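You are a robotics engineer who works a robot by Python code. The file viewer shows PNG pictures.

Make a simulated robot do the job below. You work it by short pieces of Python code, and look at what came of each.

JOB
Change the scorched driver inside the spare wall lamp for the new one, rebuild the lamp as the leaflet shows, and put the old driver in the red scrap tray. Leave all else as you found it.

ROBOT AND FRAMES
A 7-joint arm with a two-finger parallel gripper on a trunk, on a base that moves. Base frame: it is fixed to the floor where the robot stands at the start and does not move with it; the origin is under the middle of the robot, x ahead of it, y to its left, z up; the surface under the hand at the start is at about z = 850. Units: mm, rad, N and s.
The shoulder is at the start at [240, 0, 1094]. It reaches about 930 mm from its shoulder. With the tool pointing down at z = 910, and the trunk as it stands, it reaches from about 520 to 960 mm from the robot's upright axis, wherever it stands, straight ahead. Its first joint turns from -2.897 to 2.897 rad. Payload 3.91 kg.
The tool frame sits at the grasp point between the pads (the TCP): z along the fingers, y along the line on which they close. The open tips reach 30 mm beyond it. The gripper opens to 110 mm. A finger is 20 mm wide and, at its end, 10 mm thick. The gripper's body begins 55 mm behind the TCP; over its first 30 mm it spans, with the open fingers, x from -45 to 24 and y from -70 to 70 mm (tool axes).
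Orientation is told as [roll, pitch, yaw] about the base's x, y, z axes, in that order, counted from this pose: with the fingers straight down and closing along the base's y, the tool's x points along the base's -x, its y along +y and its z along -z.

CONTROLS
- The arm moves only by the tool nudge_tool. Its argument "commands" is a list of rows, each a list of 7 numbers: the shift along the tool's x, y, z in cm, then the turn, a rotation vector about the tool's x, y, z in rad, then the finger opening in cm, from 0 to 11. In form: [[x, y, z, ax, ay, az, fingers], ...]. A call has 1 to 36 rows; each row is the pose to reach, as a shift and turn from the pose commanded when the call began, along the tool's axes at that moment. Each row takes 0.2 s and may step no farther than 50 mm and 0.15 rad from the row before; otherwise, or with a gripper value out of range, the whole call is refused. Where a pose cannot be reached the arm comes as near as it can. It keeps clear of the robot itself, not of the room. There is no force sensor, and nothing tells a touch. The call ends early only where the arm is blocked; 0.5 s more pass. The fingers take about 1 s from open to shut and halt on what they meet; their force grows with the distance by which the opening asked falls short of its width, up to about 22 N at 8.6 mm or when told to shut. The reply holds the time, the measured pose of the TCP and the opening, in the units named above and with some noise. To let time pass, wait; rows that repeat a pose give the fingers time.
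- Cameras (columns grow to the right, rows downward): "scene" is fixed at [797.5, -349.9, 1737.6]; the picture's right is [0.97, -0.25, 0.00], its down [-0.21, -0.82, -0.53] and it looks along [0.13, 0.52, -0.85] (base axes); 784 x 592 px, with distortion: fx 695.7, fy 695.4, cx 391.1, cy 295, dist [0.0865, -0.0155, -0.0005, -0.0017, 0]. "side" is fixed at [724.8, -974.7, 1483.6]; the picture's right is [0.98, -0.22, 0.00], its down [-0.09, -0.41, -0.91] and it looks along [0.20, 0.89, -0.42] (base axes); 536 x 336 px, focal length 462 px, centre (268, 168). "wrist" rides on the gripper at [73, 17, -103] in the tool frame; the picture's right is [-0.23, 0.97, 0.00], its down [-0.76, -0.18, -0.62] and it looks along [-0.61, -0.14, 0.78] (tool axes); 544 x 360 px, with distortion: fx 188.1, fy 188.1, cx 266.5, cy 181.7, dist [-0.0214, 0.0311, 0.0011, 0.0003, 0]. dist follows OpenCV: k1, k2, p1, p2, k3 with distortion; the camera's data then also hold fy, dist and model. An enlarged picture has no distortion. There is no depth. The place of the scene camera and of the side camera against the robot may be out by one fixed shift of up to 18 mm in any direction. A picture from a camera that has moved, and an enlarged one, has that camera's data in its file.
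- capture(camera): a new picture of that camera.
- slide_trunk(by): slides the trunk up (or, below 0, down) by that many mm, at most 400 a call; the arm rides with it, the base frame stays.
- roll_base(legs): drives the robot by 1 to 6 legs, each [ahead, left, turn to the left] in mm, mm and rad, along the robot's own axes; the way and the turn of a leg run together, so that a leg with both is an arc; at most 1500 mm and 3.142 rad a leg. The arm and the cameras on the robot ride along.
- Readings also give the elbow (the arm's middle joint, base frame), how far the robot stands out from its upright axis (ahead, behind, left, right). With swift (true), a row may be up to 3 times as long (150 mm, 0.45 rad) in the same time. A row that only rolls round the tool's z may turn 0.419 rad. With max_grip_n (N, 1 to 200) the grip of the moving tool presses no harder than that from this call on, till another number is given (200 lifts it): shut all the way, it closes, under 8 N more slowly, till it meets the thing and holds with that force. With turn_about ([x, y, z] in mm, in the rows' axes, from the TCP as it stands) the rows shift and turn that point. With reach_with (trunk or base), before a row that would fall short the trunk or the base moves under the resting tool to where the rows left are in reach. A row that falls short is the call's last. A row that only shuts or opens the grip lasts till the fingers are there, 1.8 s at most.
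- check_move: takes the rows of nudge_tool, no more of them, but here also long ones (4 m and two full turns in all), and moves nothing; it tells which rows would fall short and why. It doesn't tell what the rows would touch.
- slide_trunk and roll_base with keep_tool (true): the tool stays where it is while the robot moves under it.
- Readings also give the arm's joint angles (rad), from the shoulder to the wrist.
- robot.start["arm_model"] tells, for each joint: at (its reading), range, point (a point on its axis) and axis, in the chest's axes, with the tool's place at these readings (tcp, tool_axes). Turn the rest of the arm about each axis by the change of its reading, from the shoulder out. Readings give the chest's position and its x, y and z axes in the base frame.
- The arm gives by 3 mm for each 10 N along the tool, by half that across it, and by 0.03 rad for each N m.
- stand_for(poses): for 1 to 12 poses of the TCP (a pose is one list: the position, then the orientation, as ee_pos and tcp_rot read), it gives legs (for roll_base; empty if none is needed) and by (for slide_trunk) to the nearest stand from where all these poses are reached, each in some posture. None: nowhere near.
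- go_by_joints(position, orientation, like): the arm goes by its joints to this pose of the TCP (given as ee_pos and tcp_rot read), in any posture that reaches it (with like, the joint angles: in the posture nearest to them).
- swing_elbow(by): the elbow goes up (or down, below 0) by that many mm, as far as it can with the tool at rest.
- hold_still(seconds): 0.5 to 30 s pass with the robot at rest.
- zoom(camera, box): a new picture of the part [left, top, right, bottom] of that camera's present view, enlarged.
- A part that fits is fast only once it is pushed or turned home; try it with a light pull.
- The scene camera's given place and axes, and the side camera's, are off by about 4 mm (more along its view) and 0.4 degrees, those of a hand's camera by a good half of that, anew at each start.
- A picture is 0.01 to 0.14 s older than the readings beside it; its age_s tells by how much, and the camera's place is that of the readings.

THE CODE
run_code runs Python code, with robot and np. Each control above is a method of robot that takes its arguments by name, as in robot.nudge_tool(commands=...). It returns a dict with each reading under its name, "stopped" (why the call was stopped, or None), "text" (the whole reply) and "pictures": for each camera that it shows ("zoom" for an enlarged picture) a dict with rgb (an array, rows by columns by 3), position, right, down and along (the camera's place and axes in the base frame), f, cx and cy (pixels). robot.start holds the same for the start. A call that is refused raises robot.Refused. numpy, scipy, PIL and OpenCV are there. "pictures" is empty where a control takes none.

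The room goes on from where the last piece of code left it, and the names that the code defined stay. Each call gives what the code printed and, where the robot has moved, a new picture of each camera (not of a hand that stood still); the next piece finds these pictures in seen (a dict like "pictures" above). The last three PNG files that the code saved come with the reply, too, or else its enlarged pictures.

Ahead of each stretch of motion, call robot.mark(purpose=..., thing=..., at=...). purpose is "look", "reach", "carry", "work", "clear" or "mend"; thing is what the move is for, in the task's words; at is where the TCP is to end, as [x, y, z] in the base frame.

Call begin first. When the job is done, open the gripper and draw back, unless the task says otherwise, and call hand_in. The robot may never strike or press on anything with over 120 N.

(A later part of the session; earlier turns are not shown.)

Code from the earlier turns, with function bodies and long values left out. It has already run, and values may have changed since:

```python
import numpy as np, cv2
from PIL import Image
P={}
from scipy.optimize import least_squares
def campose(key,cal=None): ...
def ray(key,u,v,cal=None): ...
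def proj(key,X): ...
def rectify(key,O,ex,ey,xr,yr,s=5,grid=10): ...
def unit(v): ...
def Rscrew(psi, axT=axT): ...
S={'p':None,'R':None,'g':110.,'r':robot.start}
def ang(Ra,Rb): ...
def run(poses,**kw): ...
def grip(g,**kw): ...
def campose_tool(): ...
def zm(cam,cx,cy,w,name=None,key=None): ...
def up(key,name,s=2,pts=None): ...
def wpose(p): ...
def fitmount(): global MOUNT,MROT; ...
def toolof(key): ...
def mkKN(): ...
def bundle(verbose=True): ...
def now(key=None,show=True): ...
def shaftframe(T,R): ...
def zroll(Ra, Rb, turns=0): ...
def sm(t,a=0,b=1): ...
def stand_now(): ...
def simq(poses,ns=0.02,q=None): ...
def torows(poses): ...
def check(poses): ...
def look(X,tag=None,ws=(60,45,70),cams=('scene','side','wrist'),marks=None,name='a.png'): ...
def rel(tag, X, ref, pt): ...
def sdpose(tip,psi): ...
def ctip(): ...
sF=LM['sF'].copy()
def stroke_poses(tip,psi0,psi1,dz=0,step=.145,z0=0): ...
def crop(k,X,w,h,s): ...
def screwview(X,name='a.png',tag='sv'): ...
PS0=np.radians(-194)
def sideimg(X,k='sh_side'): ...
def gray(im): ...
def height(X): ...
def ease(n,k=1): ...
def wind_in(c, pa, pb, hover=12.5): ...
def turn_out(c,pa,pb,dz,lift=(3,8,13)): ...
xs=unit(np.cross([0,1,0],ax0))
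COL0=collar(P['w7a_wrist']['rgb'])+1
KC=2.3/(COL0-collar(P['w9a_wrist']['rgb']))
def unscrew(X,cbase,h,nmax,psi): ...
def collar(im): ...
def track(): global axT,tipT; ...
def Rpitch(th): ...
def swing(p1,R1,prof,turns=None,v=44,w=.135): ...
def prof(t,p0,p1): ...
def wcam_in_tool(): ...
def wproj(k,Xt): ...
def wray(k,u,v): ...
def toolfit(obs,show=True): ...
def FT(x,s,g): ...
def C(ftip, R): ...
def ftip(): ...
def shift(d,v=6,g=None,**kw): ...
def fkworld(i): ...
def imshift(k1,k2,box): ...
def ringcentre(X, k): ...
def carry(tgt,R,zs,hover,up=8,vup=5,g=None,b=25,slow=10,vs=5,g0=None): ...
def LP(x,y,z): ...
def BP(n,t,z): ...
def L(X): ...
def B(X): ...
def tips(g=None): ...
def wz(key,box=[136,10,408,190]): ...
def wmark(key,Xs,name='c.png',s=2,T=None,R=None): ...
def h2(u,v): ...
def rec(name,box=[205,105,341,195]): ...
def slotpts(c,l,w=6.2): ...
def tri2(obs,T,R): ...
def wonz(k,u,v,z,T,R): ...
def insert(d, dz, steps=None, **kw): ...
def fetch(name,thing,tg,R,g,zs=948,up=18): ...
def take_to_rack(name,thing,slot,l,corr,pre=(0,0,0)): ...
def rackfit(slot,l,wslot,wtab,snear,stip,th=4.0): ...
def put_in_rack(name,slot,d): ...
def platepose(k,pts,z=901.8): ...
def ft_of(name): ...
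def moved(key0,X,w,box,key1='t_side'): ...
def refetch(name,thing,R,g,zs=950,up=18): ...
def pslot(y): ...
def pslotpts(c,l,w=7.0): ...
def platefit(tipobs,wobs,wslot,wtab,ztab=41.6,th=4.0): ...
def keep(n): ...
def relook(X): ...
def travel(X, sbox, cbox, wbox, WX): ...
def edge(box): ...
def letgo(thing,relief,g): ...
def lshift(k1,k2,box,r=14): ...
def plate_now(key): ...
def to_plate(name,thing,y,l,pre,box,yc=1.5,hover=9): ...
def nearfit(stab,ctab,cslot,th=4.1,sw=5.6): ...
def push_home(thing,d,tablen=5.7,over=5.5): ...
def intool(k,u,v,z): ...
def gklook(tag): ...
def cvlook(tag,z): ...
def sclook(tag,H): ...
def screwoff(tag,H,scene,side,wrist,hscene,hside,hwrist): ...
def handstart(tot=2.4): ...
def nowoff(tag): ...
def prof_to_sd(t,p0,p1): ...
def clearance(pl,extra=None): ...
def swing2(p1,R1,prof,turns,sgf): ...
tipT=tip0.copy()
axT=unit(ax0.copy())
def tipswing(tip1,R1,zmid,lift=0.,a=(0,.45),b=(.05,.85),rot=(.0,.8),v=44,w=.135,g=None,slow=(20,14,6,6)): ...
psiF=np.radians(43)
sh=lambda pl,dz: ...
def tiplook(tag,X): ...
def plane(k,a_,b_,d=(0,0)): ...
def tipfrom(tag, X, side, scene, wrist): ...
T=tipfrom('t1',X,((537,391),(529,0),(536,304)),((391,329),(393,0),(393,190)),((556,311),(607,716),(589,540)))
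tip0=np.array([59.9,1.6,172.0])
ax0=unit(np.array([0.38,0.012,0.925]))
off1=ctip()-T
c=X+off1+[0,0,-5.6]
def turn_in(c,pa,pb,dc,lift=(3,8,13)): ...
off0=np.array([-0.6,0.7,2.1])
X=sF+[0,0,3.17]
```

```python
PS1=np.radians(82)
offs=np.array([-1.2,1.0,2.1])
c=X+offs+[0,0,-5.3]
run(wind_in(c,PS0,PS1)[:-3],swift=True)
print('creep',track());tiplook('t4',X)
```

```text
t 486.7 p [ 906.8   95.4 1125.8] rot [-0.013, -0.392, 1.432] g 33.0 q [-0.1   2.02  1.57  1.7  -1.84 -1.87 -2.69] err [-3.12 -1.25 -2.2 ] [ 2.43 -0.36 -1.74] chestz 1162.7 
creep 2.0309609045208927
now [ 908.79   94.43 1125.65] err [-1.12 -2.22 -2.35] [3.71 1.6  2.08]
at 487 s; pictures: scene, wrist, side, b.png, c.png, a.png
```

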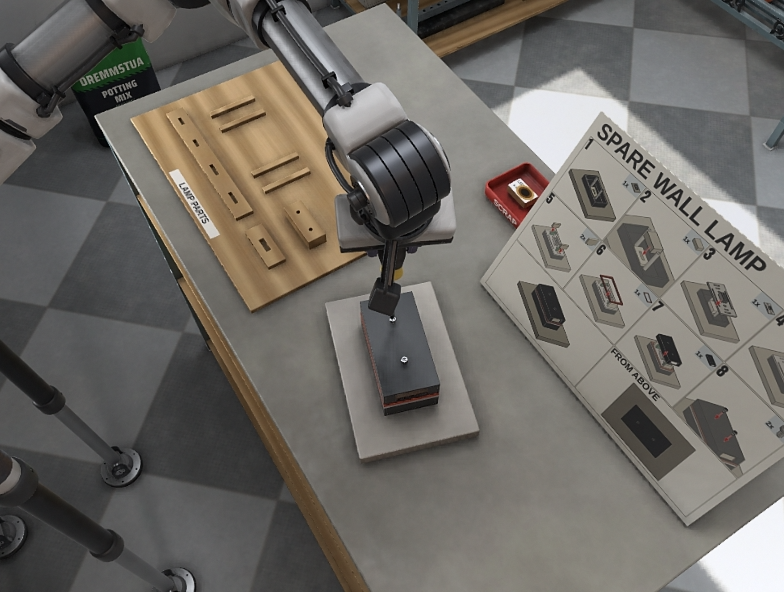

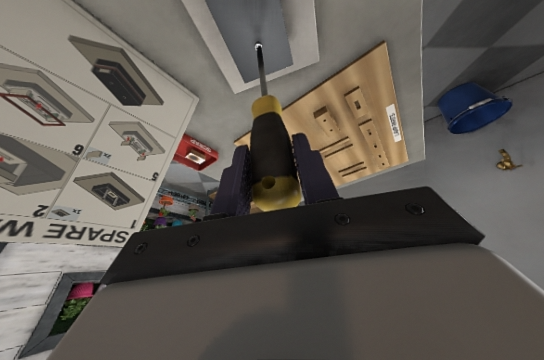

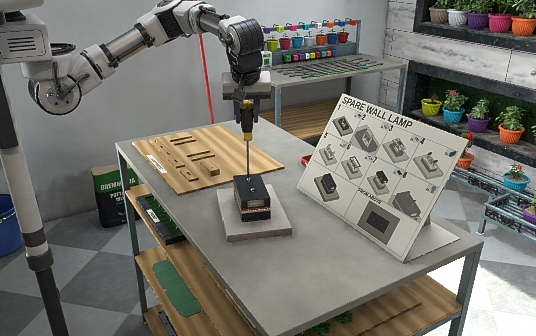

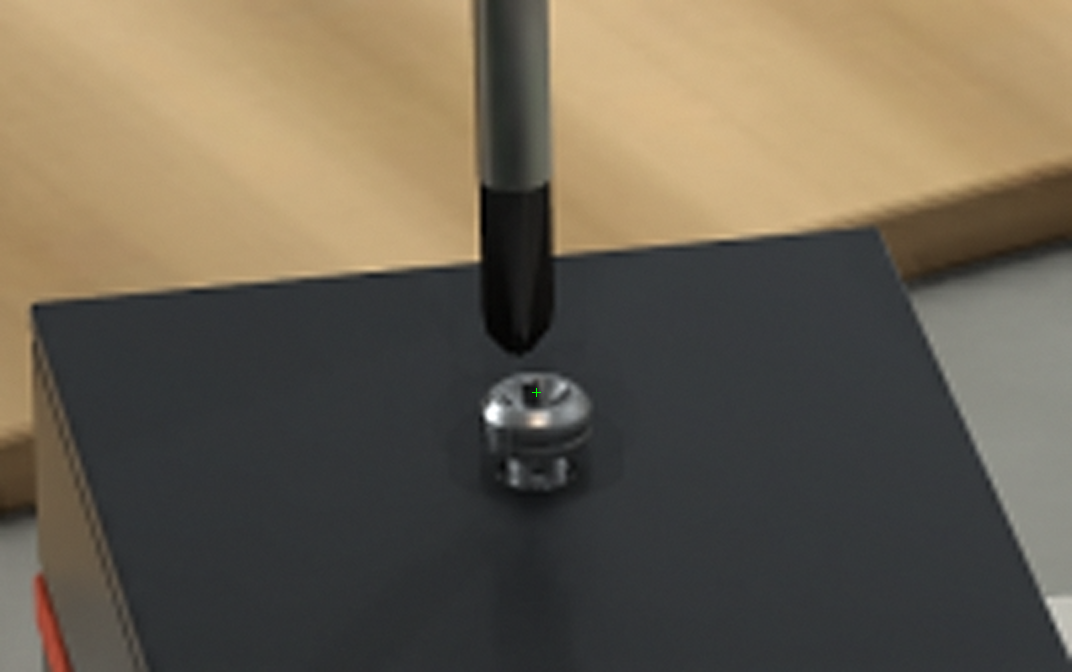

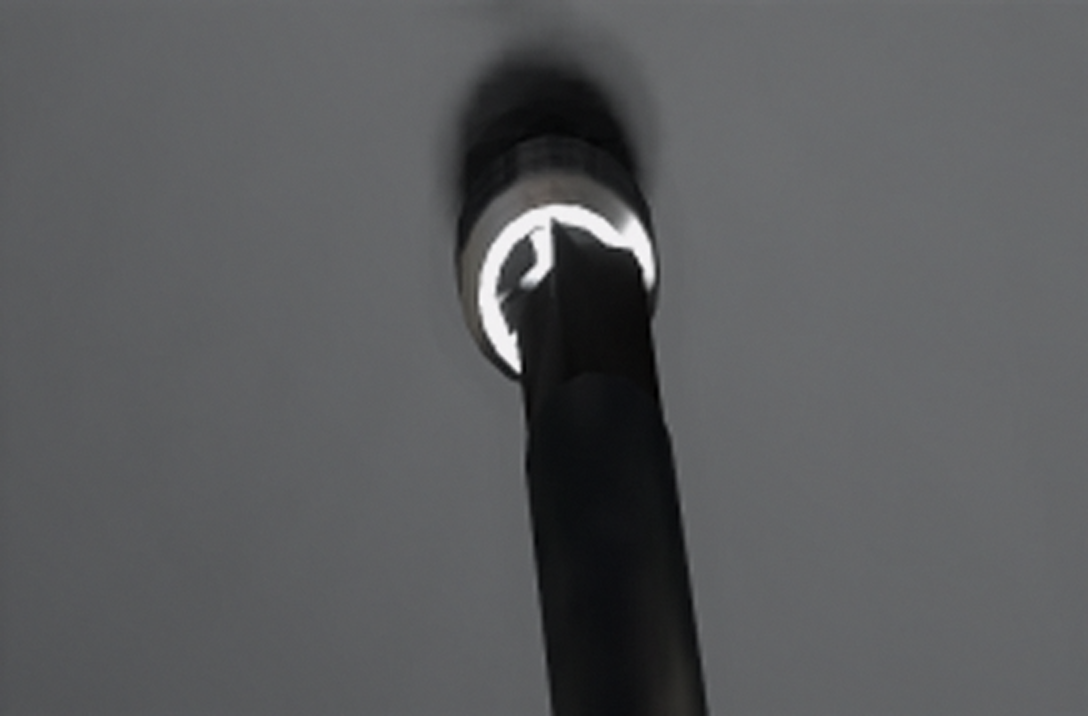

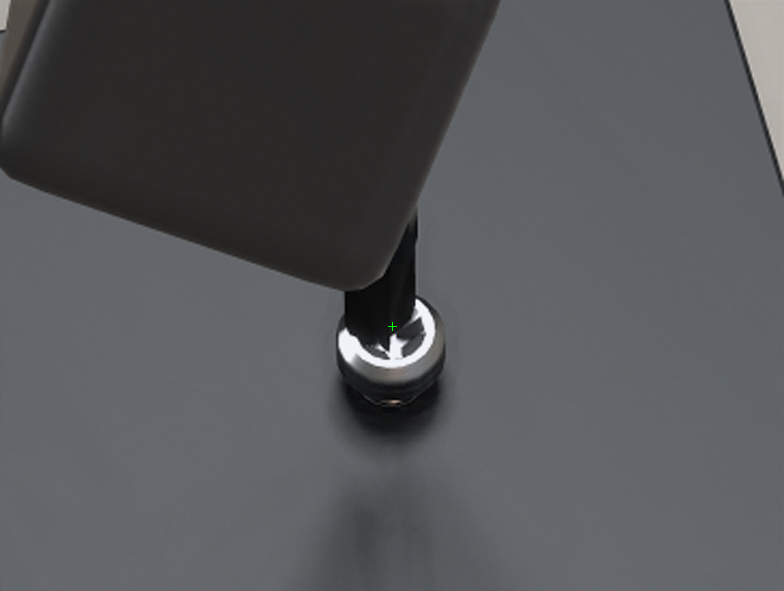

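```python
def solve_tip(tag,X,stip,sref,wapex,wref,R_,ap):
    ks,kw=tag+'z_side',tag+'z_wrist';ds=np.array(h2(*stip))-h2(*sref);dw=np.array(h2(*wref))-h2(*wapex)
    def res(d):
        A=tipT+ap
        return np.r_[(proj(ks,X+d)-proj(ks,X)-ds)/6.3,(wproj(kw,tipT-R_.T@d)-wproj(kw,A)-dw)/9.]
    s=least_squares(res,np.zeros(3));return s.x,s.fun
R1_=Rscrew(psiF,axT);xs_=unit(xs-axT*(xs@axT));ys_=np.cross(axT,xs_)
for hh in (2.0,2.6,3.2):
    ap=-hh*axT+2.75*(xs_*np.cos(np.radians(10))-ys_*np.sin(np.radians(10)))
    print(hh,solve_tip('t1',sF+[0,0,3.7],(536,304),(537,391),(552,380),(556,311),R1_,ap),solve_tip('t4',X,(520,357),(537,392),(553,216),(564,294),S['R'],ap))
print('cmd',ctip()-X)
```

```text
2.0 (array([0.4 , 0.75, 7.7 ]), array([ 0.21, -0.09, -0.08,  0.13])) (array([-1.79, -3.44,  5.08]), array([ 0.19, -0.01, -0.14,  0.03]))
2.6 (array([0.23, 0.56, 7.74]), array([ 0.07, -0.03, -0.03,  0.05])) (array([-1.88, -3.81,  5.27]), array([ 0.16, -0.01, -0.13,  0.03]))
3.2 (array([0.05, 0.38, 7.77]), array([-0.06,  0.03,  0.02, -0.04])) (array([-1.97, -4.18,  5.45]), array([ 0.14, -0.01, -0.11,  0.02]))
cmd [-1.29  0.34  7.3 ]
at 487 s; pictures: none, as the robot has not moved
```

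```python
ap=-2.9*axT+2.75*(xs_*np.cos(np.radians(10))-ys_*np.sin(np.radians(10)))
for tag,apx,d in (('t1',(552,380),0),('t3',(523,301),1.36),('t4',(553,216),2.03)):
    k=tag+'z_wrist';o,dd=wray(k,*h2(*apx));A=tip0+ap;t_=(A-o)@axT/(dd@axT);Q=o+dd*t_-A
    print(tag,'apex shift in hand: x %.2f y %.2f'%(Q@xs_,Q@ys_),'tracked',d)
for i in range(4): now()
print(S['r']['ee_pos'],S['r']['tcp_rot'],S['r']['chest axes'],S['r']['chest position'])
zm('side',*proj('side0',X+[0,0,120]),170,None,'t4s_side');up('t4s_side','b.png',2,[S['p']+S['R']@(tipT-axT*s) for s in (0,50,104,150,214)])
Image.fromarray(np.hstack([P['w18a_wrist']['rgb'],P['trk_wrist']['rgb']])).save('a.png')
```

```text
t1 apex shift in hand: x -0.25 y -0.54 tracked 0
t3 apex shift in hand: x 3.52 y 0.02 tracked 1.36
t4 apex shift in hand: x 4.31 y -0.13 tracked 2.03
now [ 908.79   94.43 1125.65] err [-1.12 -2.22 -2.35] [3.71 1.6  2.08]
now [ 908.79   94.43 1125.65] err [-1.12 -2.22 -2.35] [3.71 1.6  2.08]
now [ 908.79   94.43 1125.65] err [-1.12 -2.22 -2.35] [3.71 1.6  2.08]
now [ 908.79   94.43 1125.65] err [-1.12 -2.22 -2.35] [3.71 1.6  2.08]
[906.8, 95.4, 1125.8] [-0.013, -0.392, 1.432] [[0.952, 0.3061, -0.0002], [-0.3061, 0.952, 0.0001], [0.0002, -0.0001, 1.0]] [353.3, 226.6, 1162.7]
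at 487 s; pictures: b.png, a.png
```

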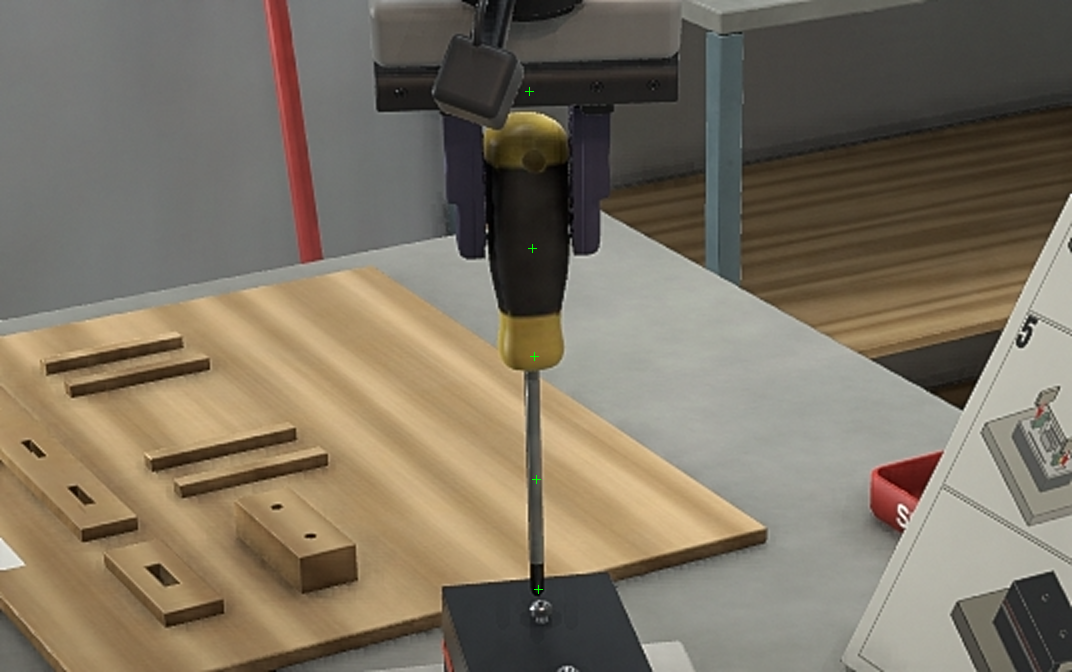

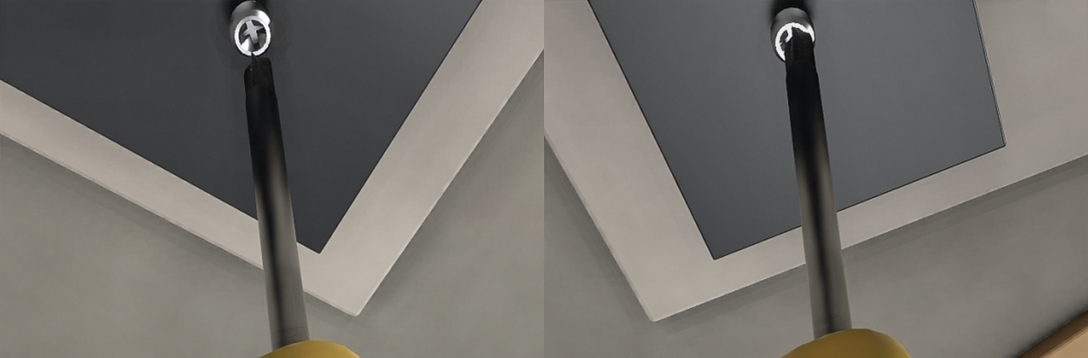

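```python
from scipy.ndimage import map_coordinates, gaussian_filter
AX0=unit(ax0-0.008*xs);XS=unit(xs-AX0*(xs@AX0));YS=np.cross(AX0,XS)
def canon(k):
    # wrist zoom -> fixed grid in the plane through the tip, across the shaft (x up, y right), 20 px/mm
    gx=np.arange(24,-16,-.05);gy=np.arange(-10,10,.05)
    Q=(tip0-2.9*AX0)[None,None]+gx[:,None,None]*XS+gy[None,:,None]*YS
    o,d0=wray(k,0,0);c=[wproj(k,tip0-2.9*AX0+a*XS+b*YS) for a,b in((24,-10),(24,10),(-16,10),(-16,-10))]
    H=cv2.getPerspectiveTransform(np.float32([[0,0],[400,0],[400,800],[0,800]]),np.float32(c))
    return cv2.warpPerspective(P[k]['rgb'],H,(400,800),flags=cv2.INTER_CUBIC|cv2.WARP_INVERSE_MAP,borderMode=cv2.BORDER_REPLICATE)
cs=[canon(k) for k in('w17a_wrist','t1z_wrist','t3z_wrist','t4z_wrist')]
g0=gray(cs[0]).astype(np.float32);print(g0[400:560:16,130:280:10].round())
Image.fromarray(np.hstack(cs)).save('a.png')
```

```text
[[138. 137. 138. 138. 138. 138. 138. 137. 137. 138. 138. 138. 140. 140. 141.]
 [138. 139. 138. 138. 137. 137. 137. 137. 137. 137. 136. 137. 138. 138. 139.]
 [140. 140. 139. 139. 142. 116. 138. 137. 138. 138. 138. 137. 137. 137. 136.]
 [141. 141. 140. 140. 142.  45. 119. 140. 138. 139. 140. 139. 138. 138. 136.]
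 [140. 140. 140. 142. 100.  52.  58.  54.  46.  87. 137. 141. 138. 137. 137.]
 [141. 144. 113.  36.  63.  52.  55.  55.  58.  57.  56.  66. 143. 138. 137.]
 [142.  38.  53.  65.  52.  51.  55.  56.  55.  52.  51.  52. 143. 138. 137.]
 [ 54.  51.  52.  72.  49.  51.  55.  59.  58.  54.  53.  53. 144. 138. 138.]
 [ 45.  56.  81.  69.  48.  52.  56.  58.  58.  54.  53.  71. 141. 139. 138.]
 [ 45.  78.  67.  66.  48.  52.  57.  59.  59.  55.  53.  92. 138. 137. 138.]]
at 487 s; pictures: a.png
```

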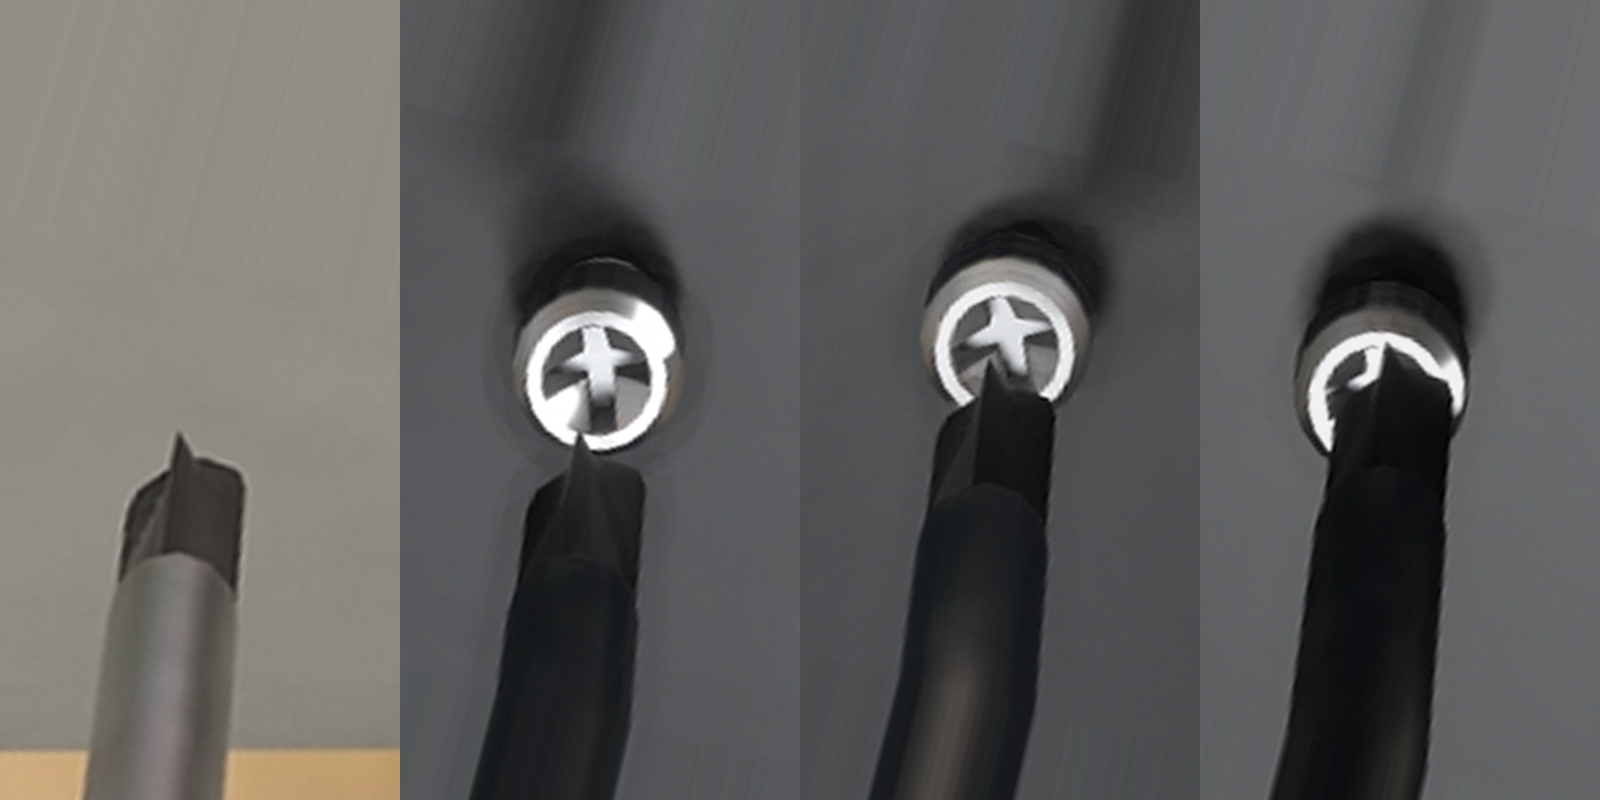

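```python
M0=(g0[415:545,105:265]<98).astype(np.uint8);M0=cv2.morphologyEx(M0,cv2.MORPH_CLOSE,np.ones((5,5),np.uint8))
inn=cv2.erode(M0,np.ones((3,3),np.uint8),borderType=cv2.BORDER_REPLICATE)&(1-cv2.erode(M0,np.ones((17,17),np.uint8),borderType=cv2.BORDER_REPLICATE))
out_=cv2.dilate(M0,np.ones((17,17),np.uint8))&(1-cv2.dilate(M0,np.ones((3,3),np.uint8)))
KB=out_/out_.sum()-inn/inn.sum();KB=KB.astype(np.float32)
def findbit(c,prior=None):
    g=np.log(gray(c).astype(np.float32)+12);m=cv2.matchTemplate(g,KB,cv2.TM_CCORR)
    if prior is not None:
        yy=np.arange(m.shape[0])[:,None];m=np.where(abs((415-yy)/20-prior)<6,m,-9).astype(np.float32)
    _,sc,_,(x,y)=cv2.minMaxLoc(m);return np.array([(415-y)/20,(x-105)/20]),sc,(x,y)
def findring(c,xy):
    g=gray(c).astype(np.float32);vis=np.ones_like(g);x,y=xy;mm=cv2.dilate(M0,np.ones((7,7),np.uint8))
    vis[y:y+130,x:x+160]=1-mm;vis[y+130:,max(0,x+5):x+145]=0
    yy,xx=np.mgrid[-95:96,-95:96];r=np.hypot(xx,yy)
    a_=((r>59)&(r<69)).astype(np.float32);b_=(((r>46)&(r<54))|((r>75)&(r<82))).astype(np.float32)
    F=lambda im,k:cv2.filter2D(im,-1,k,borderType=cv2.BORDER_CONSTANT)
    na,nb_=F(vis,a_),F(vis,b_);s=(F(g*vis,a_)/(na+1)-F(g*vis,b_)/(nb_+1))*np.minimum(1,na/a_.sum()/.45)
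    s[:max(0,y-190)]=-99;s[y+170:]=-99
    _,sc,_,(u,v)=cv2.minMaxLoc(s);return (u,v),sc
def wristfix(k,prior=None):
    c=canon(k);d,sc,xy=findbit(c,prior);(u,v),s2=findring(c,xy)
    im=c.copy();cs_,_=cv2.findContours(M0,cv2.RETR_EXTERNAL,cv2.CHAIN_APPROX_NONE);cv2.drawContours(im,cs_,-1,(0,255,0),1,offset=xy);cv2.circle(im,(u,v),64,(255,0,0),1)
    Q=tip0-2.9*AX0+(24-v/20)*XS+(u/20-10)*YS
    y0=int(np.clip(xy[1]-200,0,400))
    return d,Q,(round(sc,2),round(s2)),im[y0:y0+400]
ims=[]
for k in('t1z_wrist','t3z_wrist','t4z_wrist'):
    d,Q,sc,im=wristfix(k);print(k,d,sc);ims.append(im)
Image.fromarray(np.hstack(ims)).save('a.png')
def sidecanon(k,X):
    o,M=campose(k);rt=unit(np.cross([0,0,1],o-X));return rectify(k,X,rt,[0,0,1],(-10,10),(-4,36),s=10,grid=0)
ss=[sidecanon('t1z_side',sF+[0,0,3.7]),sidecanon('t2z_side',sF+[0,0,3.7]),sidecanon('t3z_side',X),sidecanon('t4z_side',X)]
Image.fromarray(cv2.resize(np.hstack(ss),None,fx=1.5,fy=1.5)).save('b.png')
```

```text
t1z_wrist [-0.05  0.  ] (0.74, 119)
t3z_wrist [3.55 0.5 ] (0.9, 113)
t4z_wrist [4.45 0.45] (1.25, 134)
at 487 s; pictures: a.png, b.png
```

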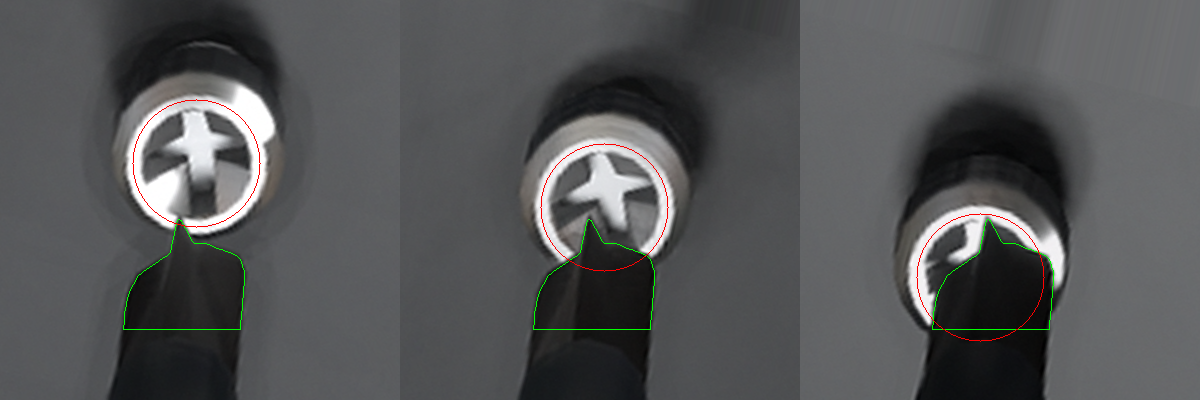

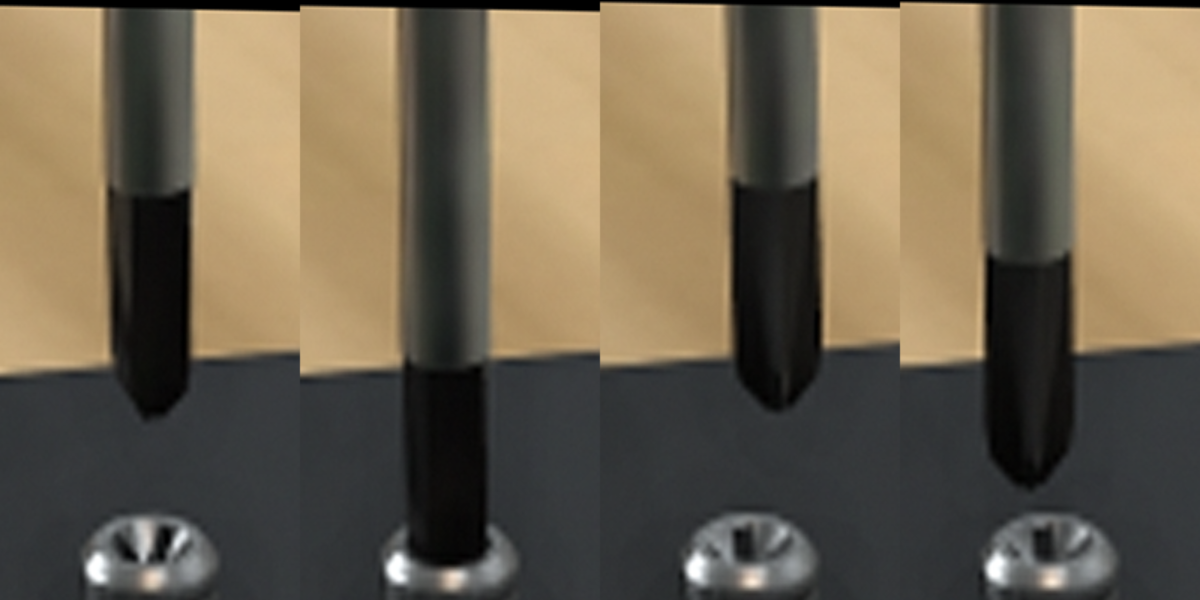

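```python
g4=gray(ss[3]).astype(np.float32)
# bit outline in the flattened side view (t4): coat edge at row 174, tip at row 328, middle column 86
MS_=np.zeros((190,100),np.uint8);cv2.fillPoly(MS_,[np.array([[22,16],[78,16],[78,132],[70,152],[50,170],[30,152],[22,132]],np.int32)],1)
i_=cv2.erode(MS_,np.ones((3,3),np.uint8))&(1-cv2.erode(MS_,np.ones((15,15),np.uint8)));o_=cv2.dilate(MS_,np.ones((17,17),np.uint8))&(1-cv2.dilate(MS_,np.ones((5,5),np.uint8)))
w_=np.ones(MS_.shape,np.float32);w_[:26]=4
KS=(w_*(o_/(o_*w_).sum()-i_/(i_*w_).sum())).astype(np.float32)
def sidebit(k,X):
    c=sidecanon(k,X);g=np.log(gray(c).astype(np.float32)+10);m=cv2.matchTemplate(g,KS,cv2.TM_CCORR);_,sc,_,(x,y)=cv2.minMaxLoc(m)
    im=c.copy();cs_,_=cv2.findContours(MS_,cv2.RETR_EXTERNAL,cv2.CHAIN_APPROX_NONE);cv2.drawContours(im,cs_,-1,(0,255,0),1,offset=(x,y))
    return np.array([(x+50)/10-10,36-(y+170)/10]),round(sc,2),im
def fix3(ks,kw,X,R_,prior=None):
    ab,s1,im1=sidebit(ks,X);dh,Q,s2,im2=wristfix(kw,prior)
    o,M=campose(ks);rt=unit(np.cross([0,0,1],o-X));Y=X+rt*ab[0]+[0,0,ab[1]];ds=unit(Y-o)
    ow,_=wray(kw,0,0);tp=tip0+XS*dh[0]+YS*dh[1];dw=unit(Q-ow)
    # tip-X = Y-X+a*ds = R(tp-ow-b*dw)
    A=np.c_[ds,R_@dw];b_=R_@(tp-ow)-(Y-X);x,*_=np.linalg.lstsq(A,b_,rcond=None)
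    d1=Y-X+x[0]*ds;d2=R_@(tp-ow-x[1]*dw)
    return (d1+d2)/2,dh,(s1,s2,(d1-d2).round(2)),np.hstack([im1,im2])
ims=[]
for tag,X_,R_ in(('t1',sF+[0,0,3.7],R1_),('t3',X,Rscrew(PS0,axT)),('t4',X,S['R'])):
    d,dh,sc,im=fix3(tag+'z_side',tag+'z_wrist',X_,R_);print(tag,d,dh,sc);ims.append(im)
Image.fromarray(np.hstack(ims)).save('a.png')
```

```text
t1 [-0.01  0.96  7.11] [-0.05  0.  ] (1.04, (0.74, 119), array([0.16, 0.  , 0.06]))
t3 [ 1.7  -1.34  8.57] [3.55 0.5 ] (1.12, (0.9, 113), array([-0.41,  0.17,  0.2 ]))
t4 [-2.33 -4.02  5.23] [4.45 0.45] (1.1, (1.25, 134), array([ 0.38, -0.06,  0.02]))
at 487 s; pictures: a.png
```

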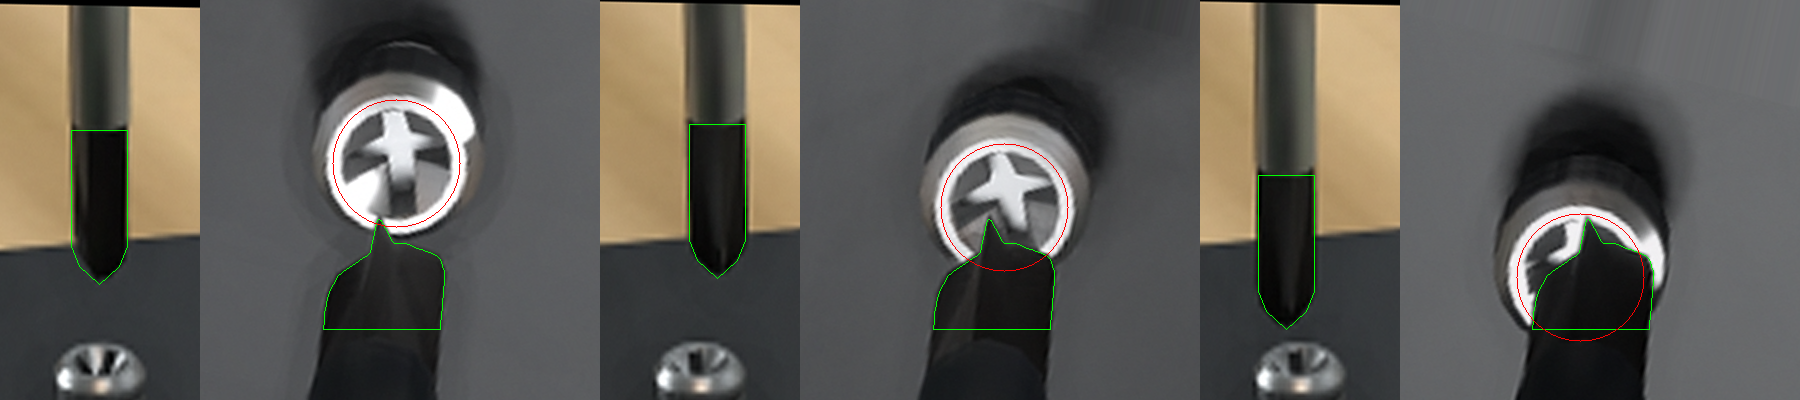

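```python
BASE=np.array([-.25,-.4])
def fix3(ks,kw,X,R_,prior=None):
    ab,s1,im1=sidebit(ks,X);dh,Q,s2,im2=wristfix(kw,prior);ab=ab+[.15,.3]
    o,M=campose(ks);rt=unit(np.cross([0,0,1],o-X));Y=X+rt*ab[0]+[0,0,ab[1]];ds=unit(Y-o)
    ow,_=wray(kw,0,0);tp=tip0+XS*(dh[0]+BASE[0])+YS*(dh[1]+BASE[1]);dw=unit(Q-ow)
    A=np.c_[ds,R_@dw];b_=R_@(tp-ow)-(Y-X);x,*_=np.linalg.lstsq(A,b_,rcond=None)
    d1=Y-X+x[0]*ds;d2=R_@(tp-ow-x[1]*dw)
    return (d1+d2)/2,dh,(s1,s2,(d1-d2).round(2)),np.hstack([im1,im2])
DH=[np.array([4.45,.45])];IMS=[]
def hoverfix(X):
    global tipT,axT
    zm('side',*proj('side0',X+[0,0,12]),26,None,'hf_side');zm('wrist',259,48,56,None,'hf_wrist')
    d,dh,sc,im=fix3('hf_side','hf_wrist',X,S['R'],DH[-1][0]+1);IMS.append(im)
    dc=(COL0-collar(zm('wrist',262,70,90,None,'trk_wrist')['rgb']))*KC
    DH.append(dh);tipT=tip0+XS*(dh[0]+BASE[0])+YS*(dh[1]+BASE[1]);axT=unit(AX0+XS*(dh[0]-dc)/101+YS*dh[1]/190)
    o=ctip()-X-d
    print('tip-screw',d,'in hand',dh,'collar %.1f'%dc,'off',o,sc)
    return d,o,sc
d,o,sc=hoverfix(X)
run([(*sdpose(X+o+[0,0,5.0]+(d-[0,0,d[2]])*t,PS1),0.) for t in(.4,0)])
d,o,sc=hoverfix(X);Image.fromarray(np.hstack(IMS[-2:])).save('a.png')
```

```text
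tip-screw [-2.06 -3.97  5.59] in hand [4.45 0.4 ] collar 2.0 off [0.46 2.16 1.67] (1.1, (1.28, 138), array([ 0.16, -0.02,  0.01]))
t 487.5 p [ 908.8   96.1 1125.9] rot [-0.015, -0.408, 1.433] g 33.0 q [-0.09  2.02  1.58  1.7  -1.83 -1.87 -2.68] err [-2.39 -1.7  -1.39] [ 2.48 -0.02 -1.19] chestz 1162.7 
tip-screw [0.26 0.86 4.66] in hand [4.4  0.35] collar 2.0 off [0.26 1.34 2.02] (1.11, (1.0, 117), array([ 0.09, -0.01,  0.  ]))
at 488 s; pictures: scene, wrist, side, a.png
```

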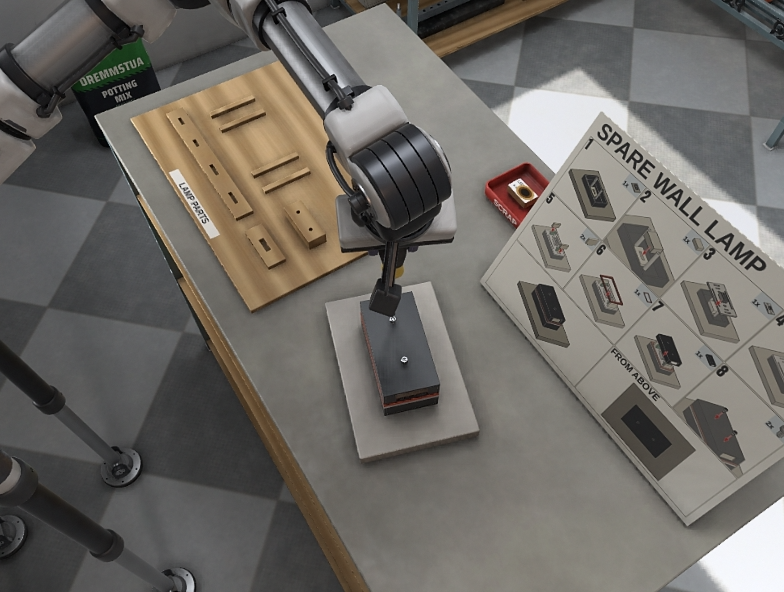

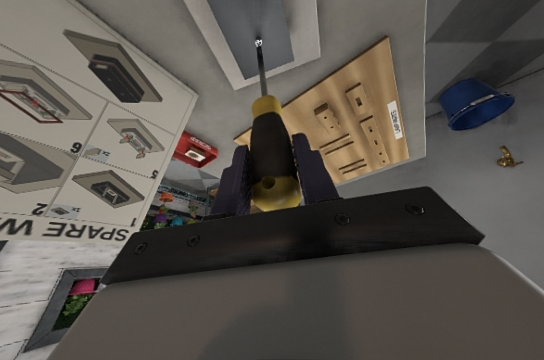

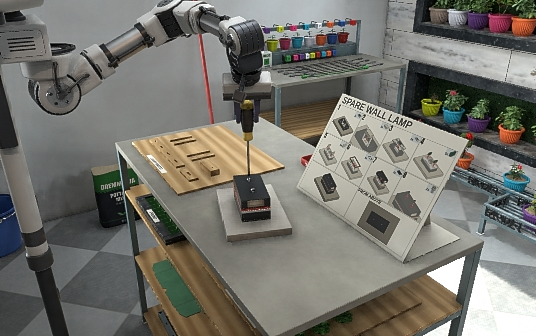

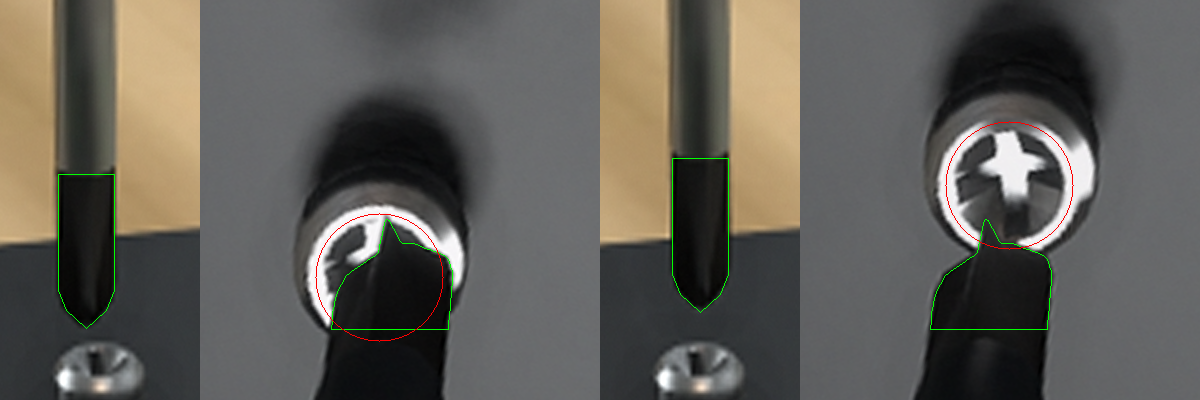

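```python
PSA=np.radians(80);OE=np.array([-0.3,0.9,2.1])
def stroke(X,o,press=1.9,pa=None,pb=PS0):
    pa=PSA if pa is None else pa
    c=X+o+[0,0,-3.4-press];h=ctip()[2]-c[2]
    pl=[(*sdpose(c+[0,0,z],pa),0.) for z in(max(h-3.2,5),2.8,0)]
    n=int(np.ceil(abs(pb-pa)/0.14945))+1;fr=abs(pb-pa)/np.radians(274);dc=(OE-o)*min(1,fr)+[0,0,-.8*abs(pb-pa)/2/np.pi]
    pl+=[(*sdpose(c+dc*t,pa+(pb-pa)*t),0.) for t in ease(n,1)]
    run(pl)
def windback(X,o,pa=PS0,pb=None,hv=5.0):
    global tipT,axT
    pb=PS1 if pb is None else pb
    t0=ctip();pl=[(*sdpose(t0+[0,0,z],pa),0.) for z in(3,7.5)]
    t0=t0+[0,0,11.5];t1=X+o+[0,0,hv];n=max(3,int(np.ceil(abs(pb-pa)/0.3))+2)
    pl+=[(*sdpose(t0+(t1-t0)*t+[0,0,1.5*np.sin(np.pi*t)],pa+(pb-pa)*t),0.) for t in ease(n,2 if n>6 else 1)]
    run(pl,swift=True)
def collar_now(): return (COL0-collar(zm('wrist',262,70,90,None,'trk_wrist')['rgb']))*KC
stroke(X,o);print('collar',collar_now(),'height',height(sF)[:3])
hF=2.55;X=sF+[0,0,hF]
windback(X,np.array([.35,1.7,1.9]))
h_=height(sF);print(h_[:3]);d,o,sc=hoverfix(X);Image.fromarray(IMS[-1]).save('a.png')
```

```text
t 495.2 p [ 918.4  100.4 1115.4] rot [-0.022, -0.409, 2.898] g 32.8 q [-0.1   1.89  1.57  1.41 -2.17 -1.93  2.33] err [-2.35 -1.48 -1.4 ] [ 7.05  1.98 -5.09] chestz 1163.1 
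collar 3.1309794342071484 height (2.4, -0.1, 0.94)
t 499.9 p [ 910.9   95.9 1125.5] rot [-0.012, -0.409, 1.432] g 32.8 q [-0.09  2.01  1.57  1.69 -1.82 -1.88 -2.68] err [-0.17 -1.41 -1.39] [ 3.97  2.29 -1.05] chestz 1162.2 
(2.5, -0.1, 0.98)
tip-screw [-0.4  -2.58  4.68] in hand [7.6 0.3] collar 3.8 off [0.35 1.1  2.15] (1.08, (0.97, 143), array([ 0.18, -0.03,  0.01]))
at 500 s; pictures: scene, wrist, side, a.png
```

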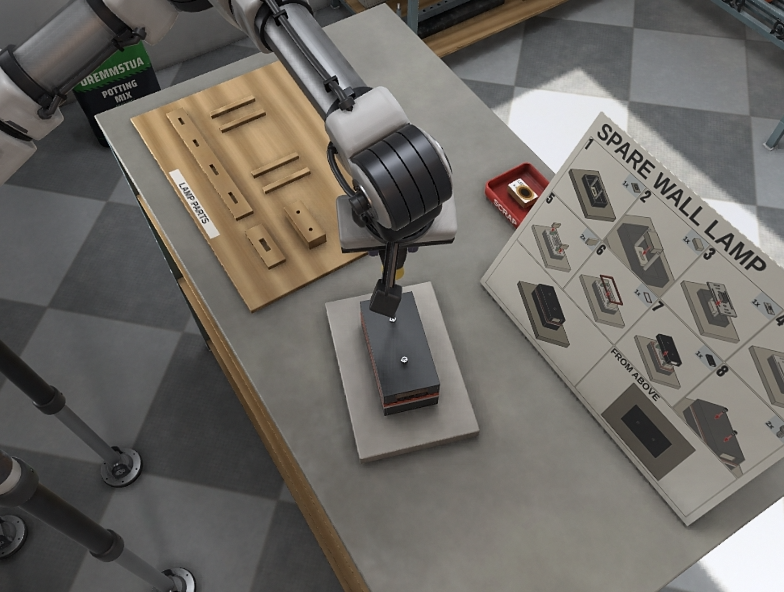

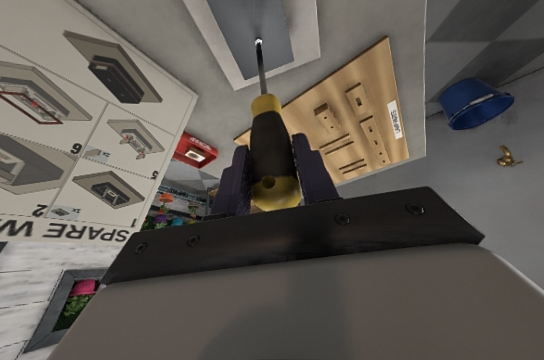

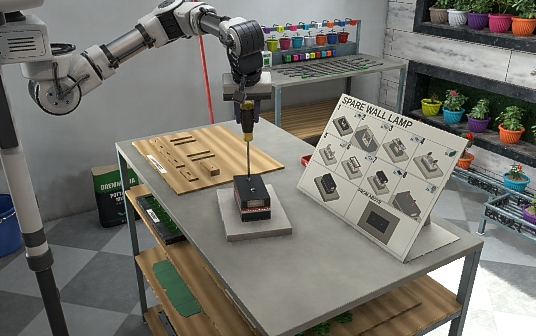

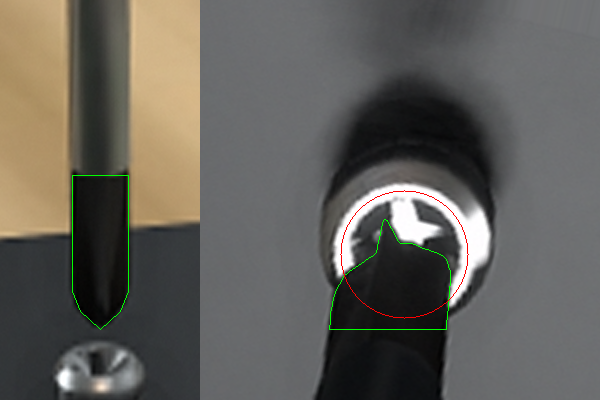

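```python
def sdpose_b(tip,psi,b):
    R=Rscrew(psi,unit(axT-XS*b/200));return (np.asarray(tip,float)-R@(tipT-XS*b),R)
def stroke(X,o,b,press=1.9,pa=None,pb=PS0):
    pa=PSA if pa is None else pa
    c=X+o+[0,0,-3.4-press];h=ctip()[2]-c[2]
    pl=[(*sdpose(c+[0,0,z],pa),0.) for z in(max(h-1.8,7),5.4,2.5)]
    n=int(np.ceil(abs(pb-pa)/0.14948))+1;fr=abs(pb-pa)/np.radians(274);dc=(OE-o)*min(1,fr)+[0,0,-.8*abs(pb-pa)/2/np.pi]
    pl+=[(*sdpose_b(c+dc*t,pa+(pb-pa)*t,b*sm(t*fr,.03,.45)),0.) for t in ease(n,1)]
    steps=[ang(pl[i][1],pl[i+1][1]) for i in range(len(pl)-1)];assert max(steps)<.15 and len(pl)<=36,(max(steps),len(pl))
    run(pl)
def windback(X,o,pa=PS0,pb=None,hv=5.0):
    pb=PS1 if pb is None else pb
    p0,R0_=S['p'].copy(),S['R'].copy();pl=[(p0+[0,0,z],R0_,0.) for z in(3,7.5)]
    t0=ctip()+[0,0,11.5];t1=X+o+[0,0,hv];n=max(3,int(np.ceil(abs(pb-pa)/0.3))+2)
    pl+=[(*sdpose(t0+(t1-t0)*t+[0,0,1.5*np.sin(np.pi*t)],pa+(pb-pa)*t),0.) for t in ease(n,2 if n>6 else 1)]
    run(pl,swift=True)
OE=np.array([0.3,1.0,2.1]);OH=np.array([.35,1.4,2.0])
st=[(*sdpose_b(X+OE+[0,0,-6],a,2.2),0.) for a in np.radians(np.arange(80,-195,-13.7))];print(simq(st)[-3:].round(2))
stroke(X,o,2.2);print('collar',collar_now(),'height',height(sF)[:3])
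hF=1.93;X=sF+[0,0,hF]
windback(X,OH)
h_=height(sF);print(h_[:3]);d,o,sc=hoverfix(X);Image.fromarray(IMS[-1]).save('a.png')
```

```text
[[-0.16  1.64  1.27  1.45 -2.02 -2.    1.77  0.01]
 [-0.13  1.71  1.36  1.41 -2.05 -2.01  2.02  1.57]
 [-0.1   1.79  1.45  1.4  -2.07 -2.01  2.28  1.92]]
t 507.5 p [ 919.   100.9 1115.7] rot [-0.018, -0.42, 2.899] g 32.8 q [-0.1   1.89  1.58  1.4  -2.18 -1.93  2.33] err [-1.96 -1.17 -0.48] [ 5.56 10.27 -2.6 ] chestz 1160.4 
collar 4.09804997555198 height (1.8, -0.1, 0.95)
t 512.2 p [ 911.    97.  1125.6] rot [-0.011, -0.423, 1.431] g 32.8 q [-0.09  2.02  1.58  1.69 -1.82 -1.89 -2.68] err [-0.15 -0.6  -0.75] [ 3.76  3.03 -1.76] chestz 1162.1 
(1.9, -0.1, 0.98)
tip-screw [ 0.91 -0.29  5.86] in hand [ 8.9  -0.05] collar 4.7 off [-0.4   0.35  1.09] (1.12, (0.98, 127), array([ 0.01, -0.  ,  0.  ]))
at 512 s; pictures: scene, wrist, side, a.png
```

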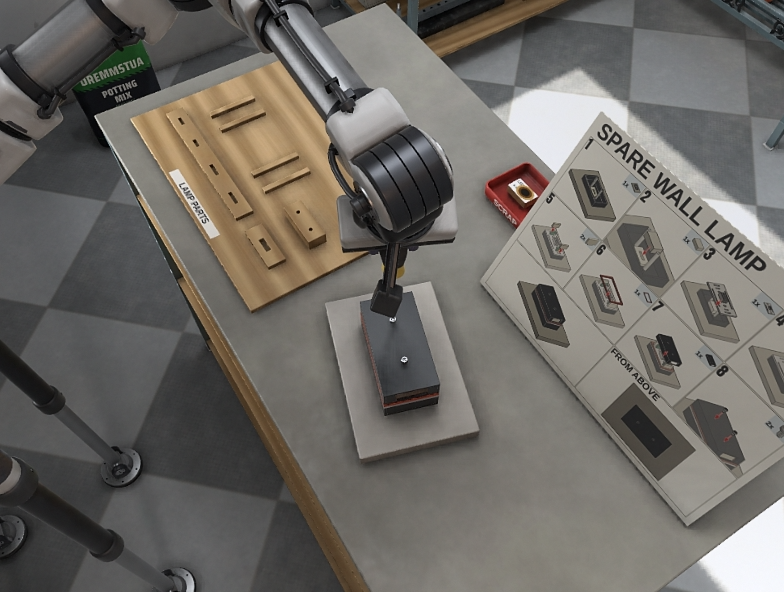

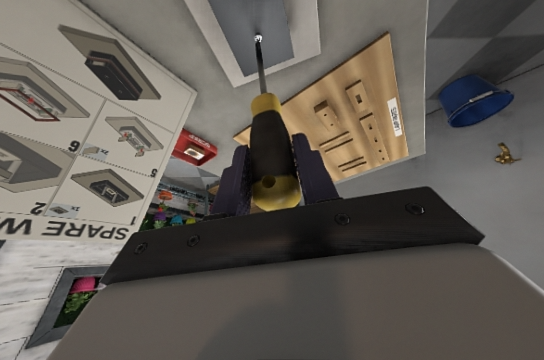

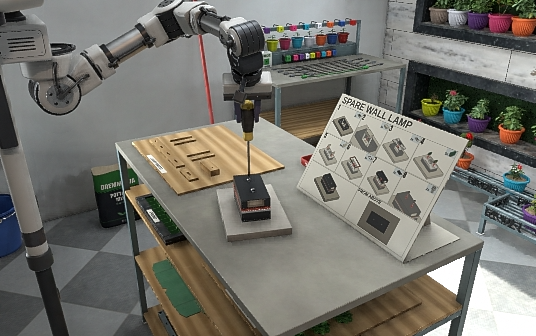

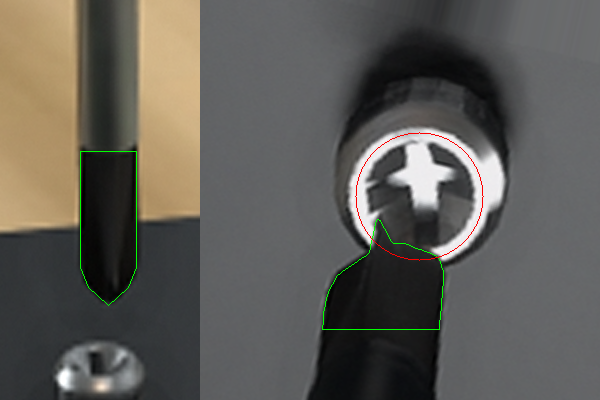

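```python
def cycle(X0,h,o,b,base=0.,n=1):
    ims=[]
    for i in range(n):
        X=X0+[0,0,h];dh0=DH[-1][0]
        stroke(X,o,b);h2_=h-0.6
        windback(X0+[0,0,h2_],OH)
        hm,dx,s_,im=height(X0);hm-=base;h=(h2_+hm)/2 if abs(hm-h2_)<.25 else hm
        d,o,sc=hoverfix(X0+[0,0,h]);ims.append(IMS[-1]);cr=DH[-1][0]-dh0
        print('height %.2f (dx %.1f sc %.2f) creep %.1f b %.1f'%(hm,dx,s_,cr,b))
        b=float(np.clip(b+.6*cr,0,5))
        if not(abs(hm-h2_)<.25 and s_>.8 and sc[0]>.7 and sc[1][0]>.5 and sc[1][1]>60 and np.hypot(d[0],d[1])<3 and np.abs(sc[2]).max()<.8): print('CHECK');break
    Image.fromarray(np.hstack(ims)).save('a.png');return h,o,b
OH=np.array([0.,0.9,1.6])
hF,o,b=cycle(sF,1.9,o,3.3,n=2)
```

```text
t 519.9 p [ 918.7   99.7 1116.7] rot [-0.017, -0.42, 2.9] g 32.8 q [-0.1   1.87  1.55  1.4  -2.15 -1.95  2.32] err [-1.65 -2.52  1.14] [ 7.02 12.33 -1.57] chestz 1163.1 
t 524.6 p [ 909.9   97.2 1123.7] rot [-0.009, -0.427, 1.434] g 32.8 q [-0.08  1.98  1.55  1.69 -1.79 -1.93 -2.69] err [-1.   -0.62 -1.65] [4.6  2.92 1.66] chestz 1161.4 
tip-screw [0.2  0.56 3.81] in hand [ 9.45 -0.35] collar 5.5 off [ 0.02 -0.24  2.77] (1.07, (0.87, 112), array([ 0.1 , -0.01,  0.01]))
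height 1.30 (dx -0.1 sc 0.98) creep 0.5 b 3.3
t 532.2 p [ 917.6  100.9 1115.4] rot [-0.014, -0.417, 2.898] g 32.8 q [-0.1   1.86  1.54  1.41 -2.15 -1.95  2.31] err [-1.87 -1.53  0.41] [ 6.11 13.36 -2.68] chestz 1161.8 
t 536.8 p [ 910.6   96.6 1124.1] rot [-0.008, -0.424, 1.437] g 32.8 q [-0.08  2.01  1.58  1.69 -1.82 -1.9  -2.69] err [-0.42 -2.15 -0.69] [3.64 2.38 4.74] chestz 1161.6 
tip-screw [-0.64 -1.25  4.06] in hand [10.55 -0.55] collar 6.5 off [0.68 1.03 2.5 ] (1.09, (1.03, 138), array([ 0.11, -0.02,  0.01]))
height 0.70 (dx -0.1 sc 0.98) creep 1.1 b 3.6
at 537 s; pictures: scene, wrist, side, a.png
```

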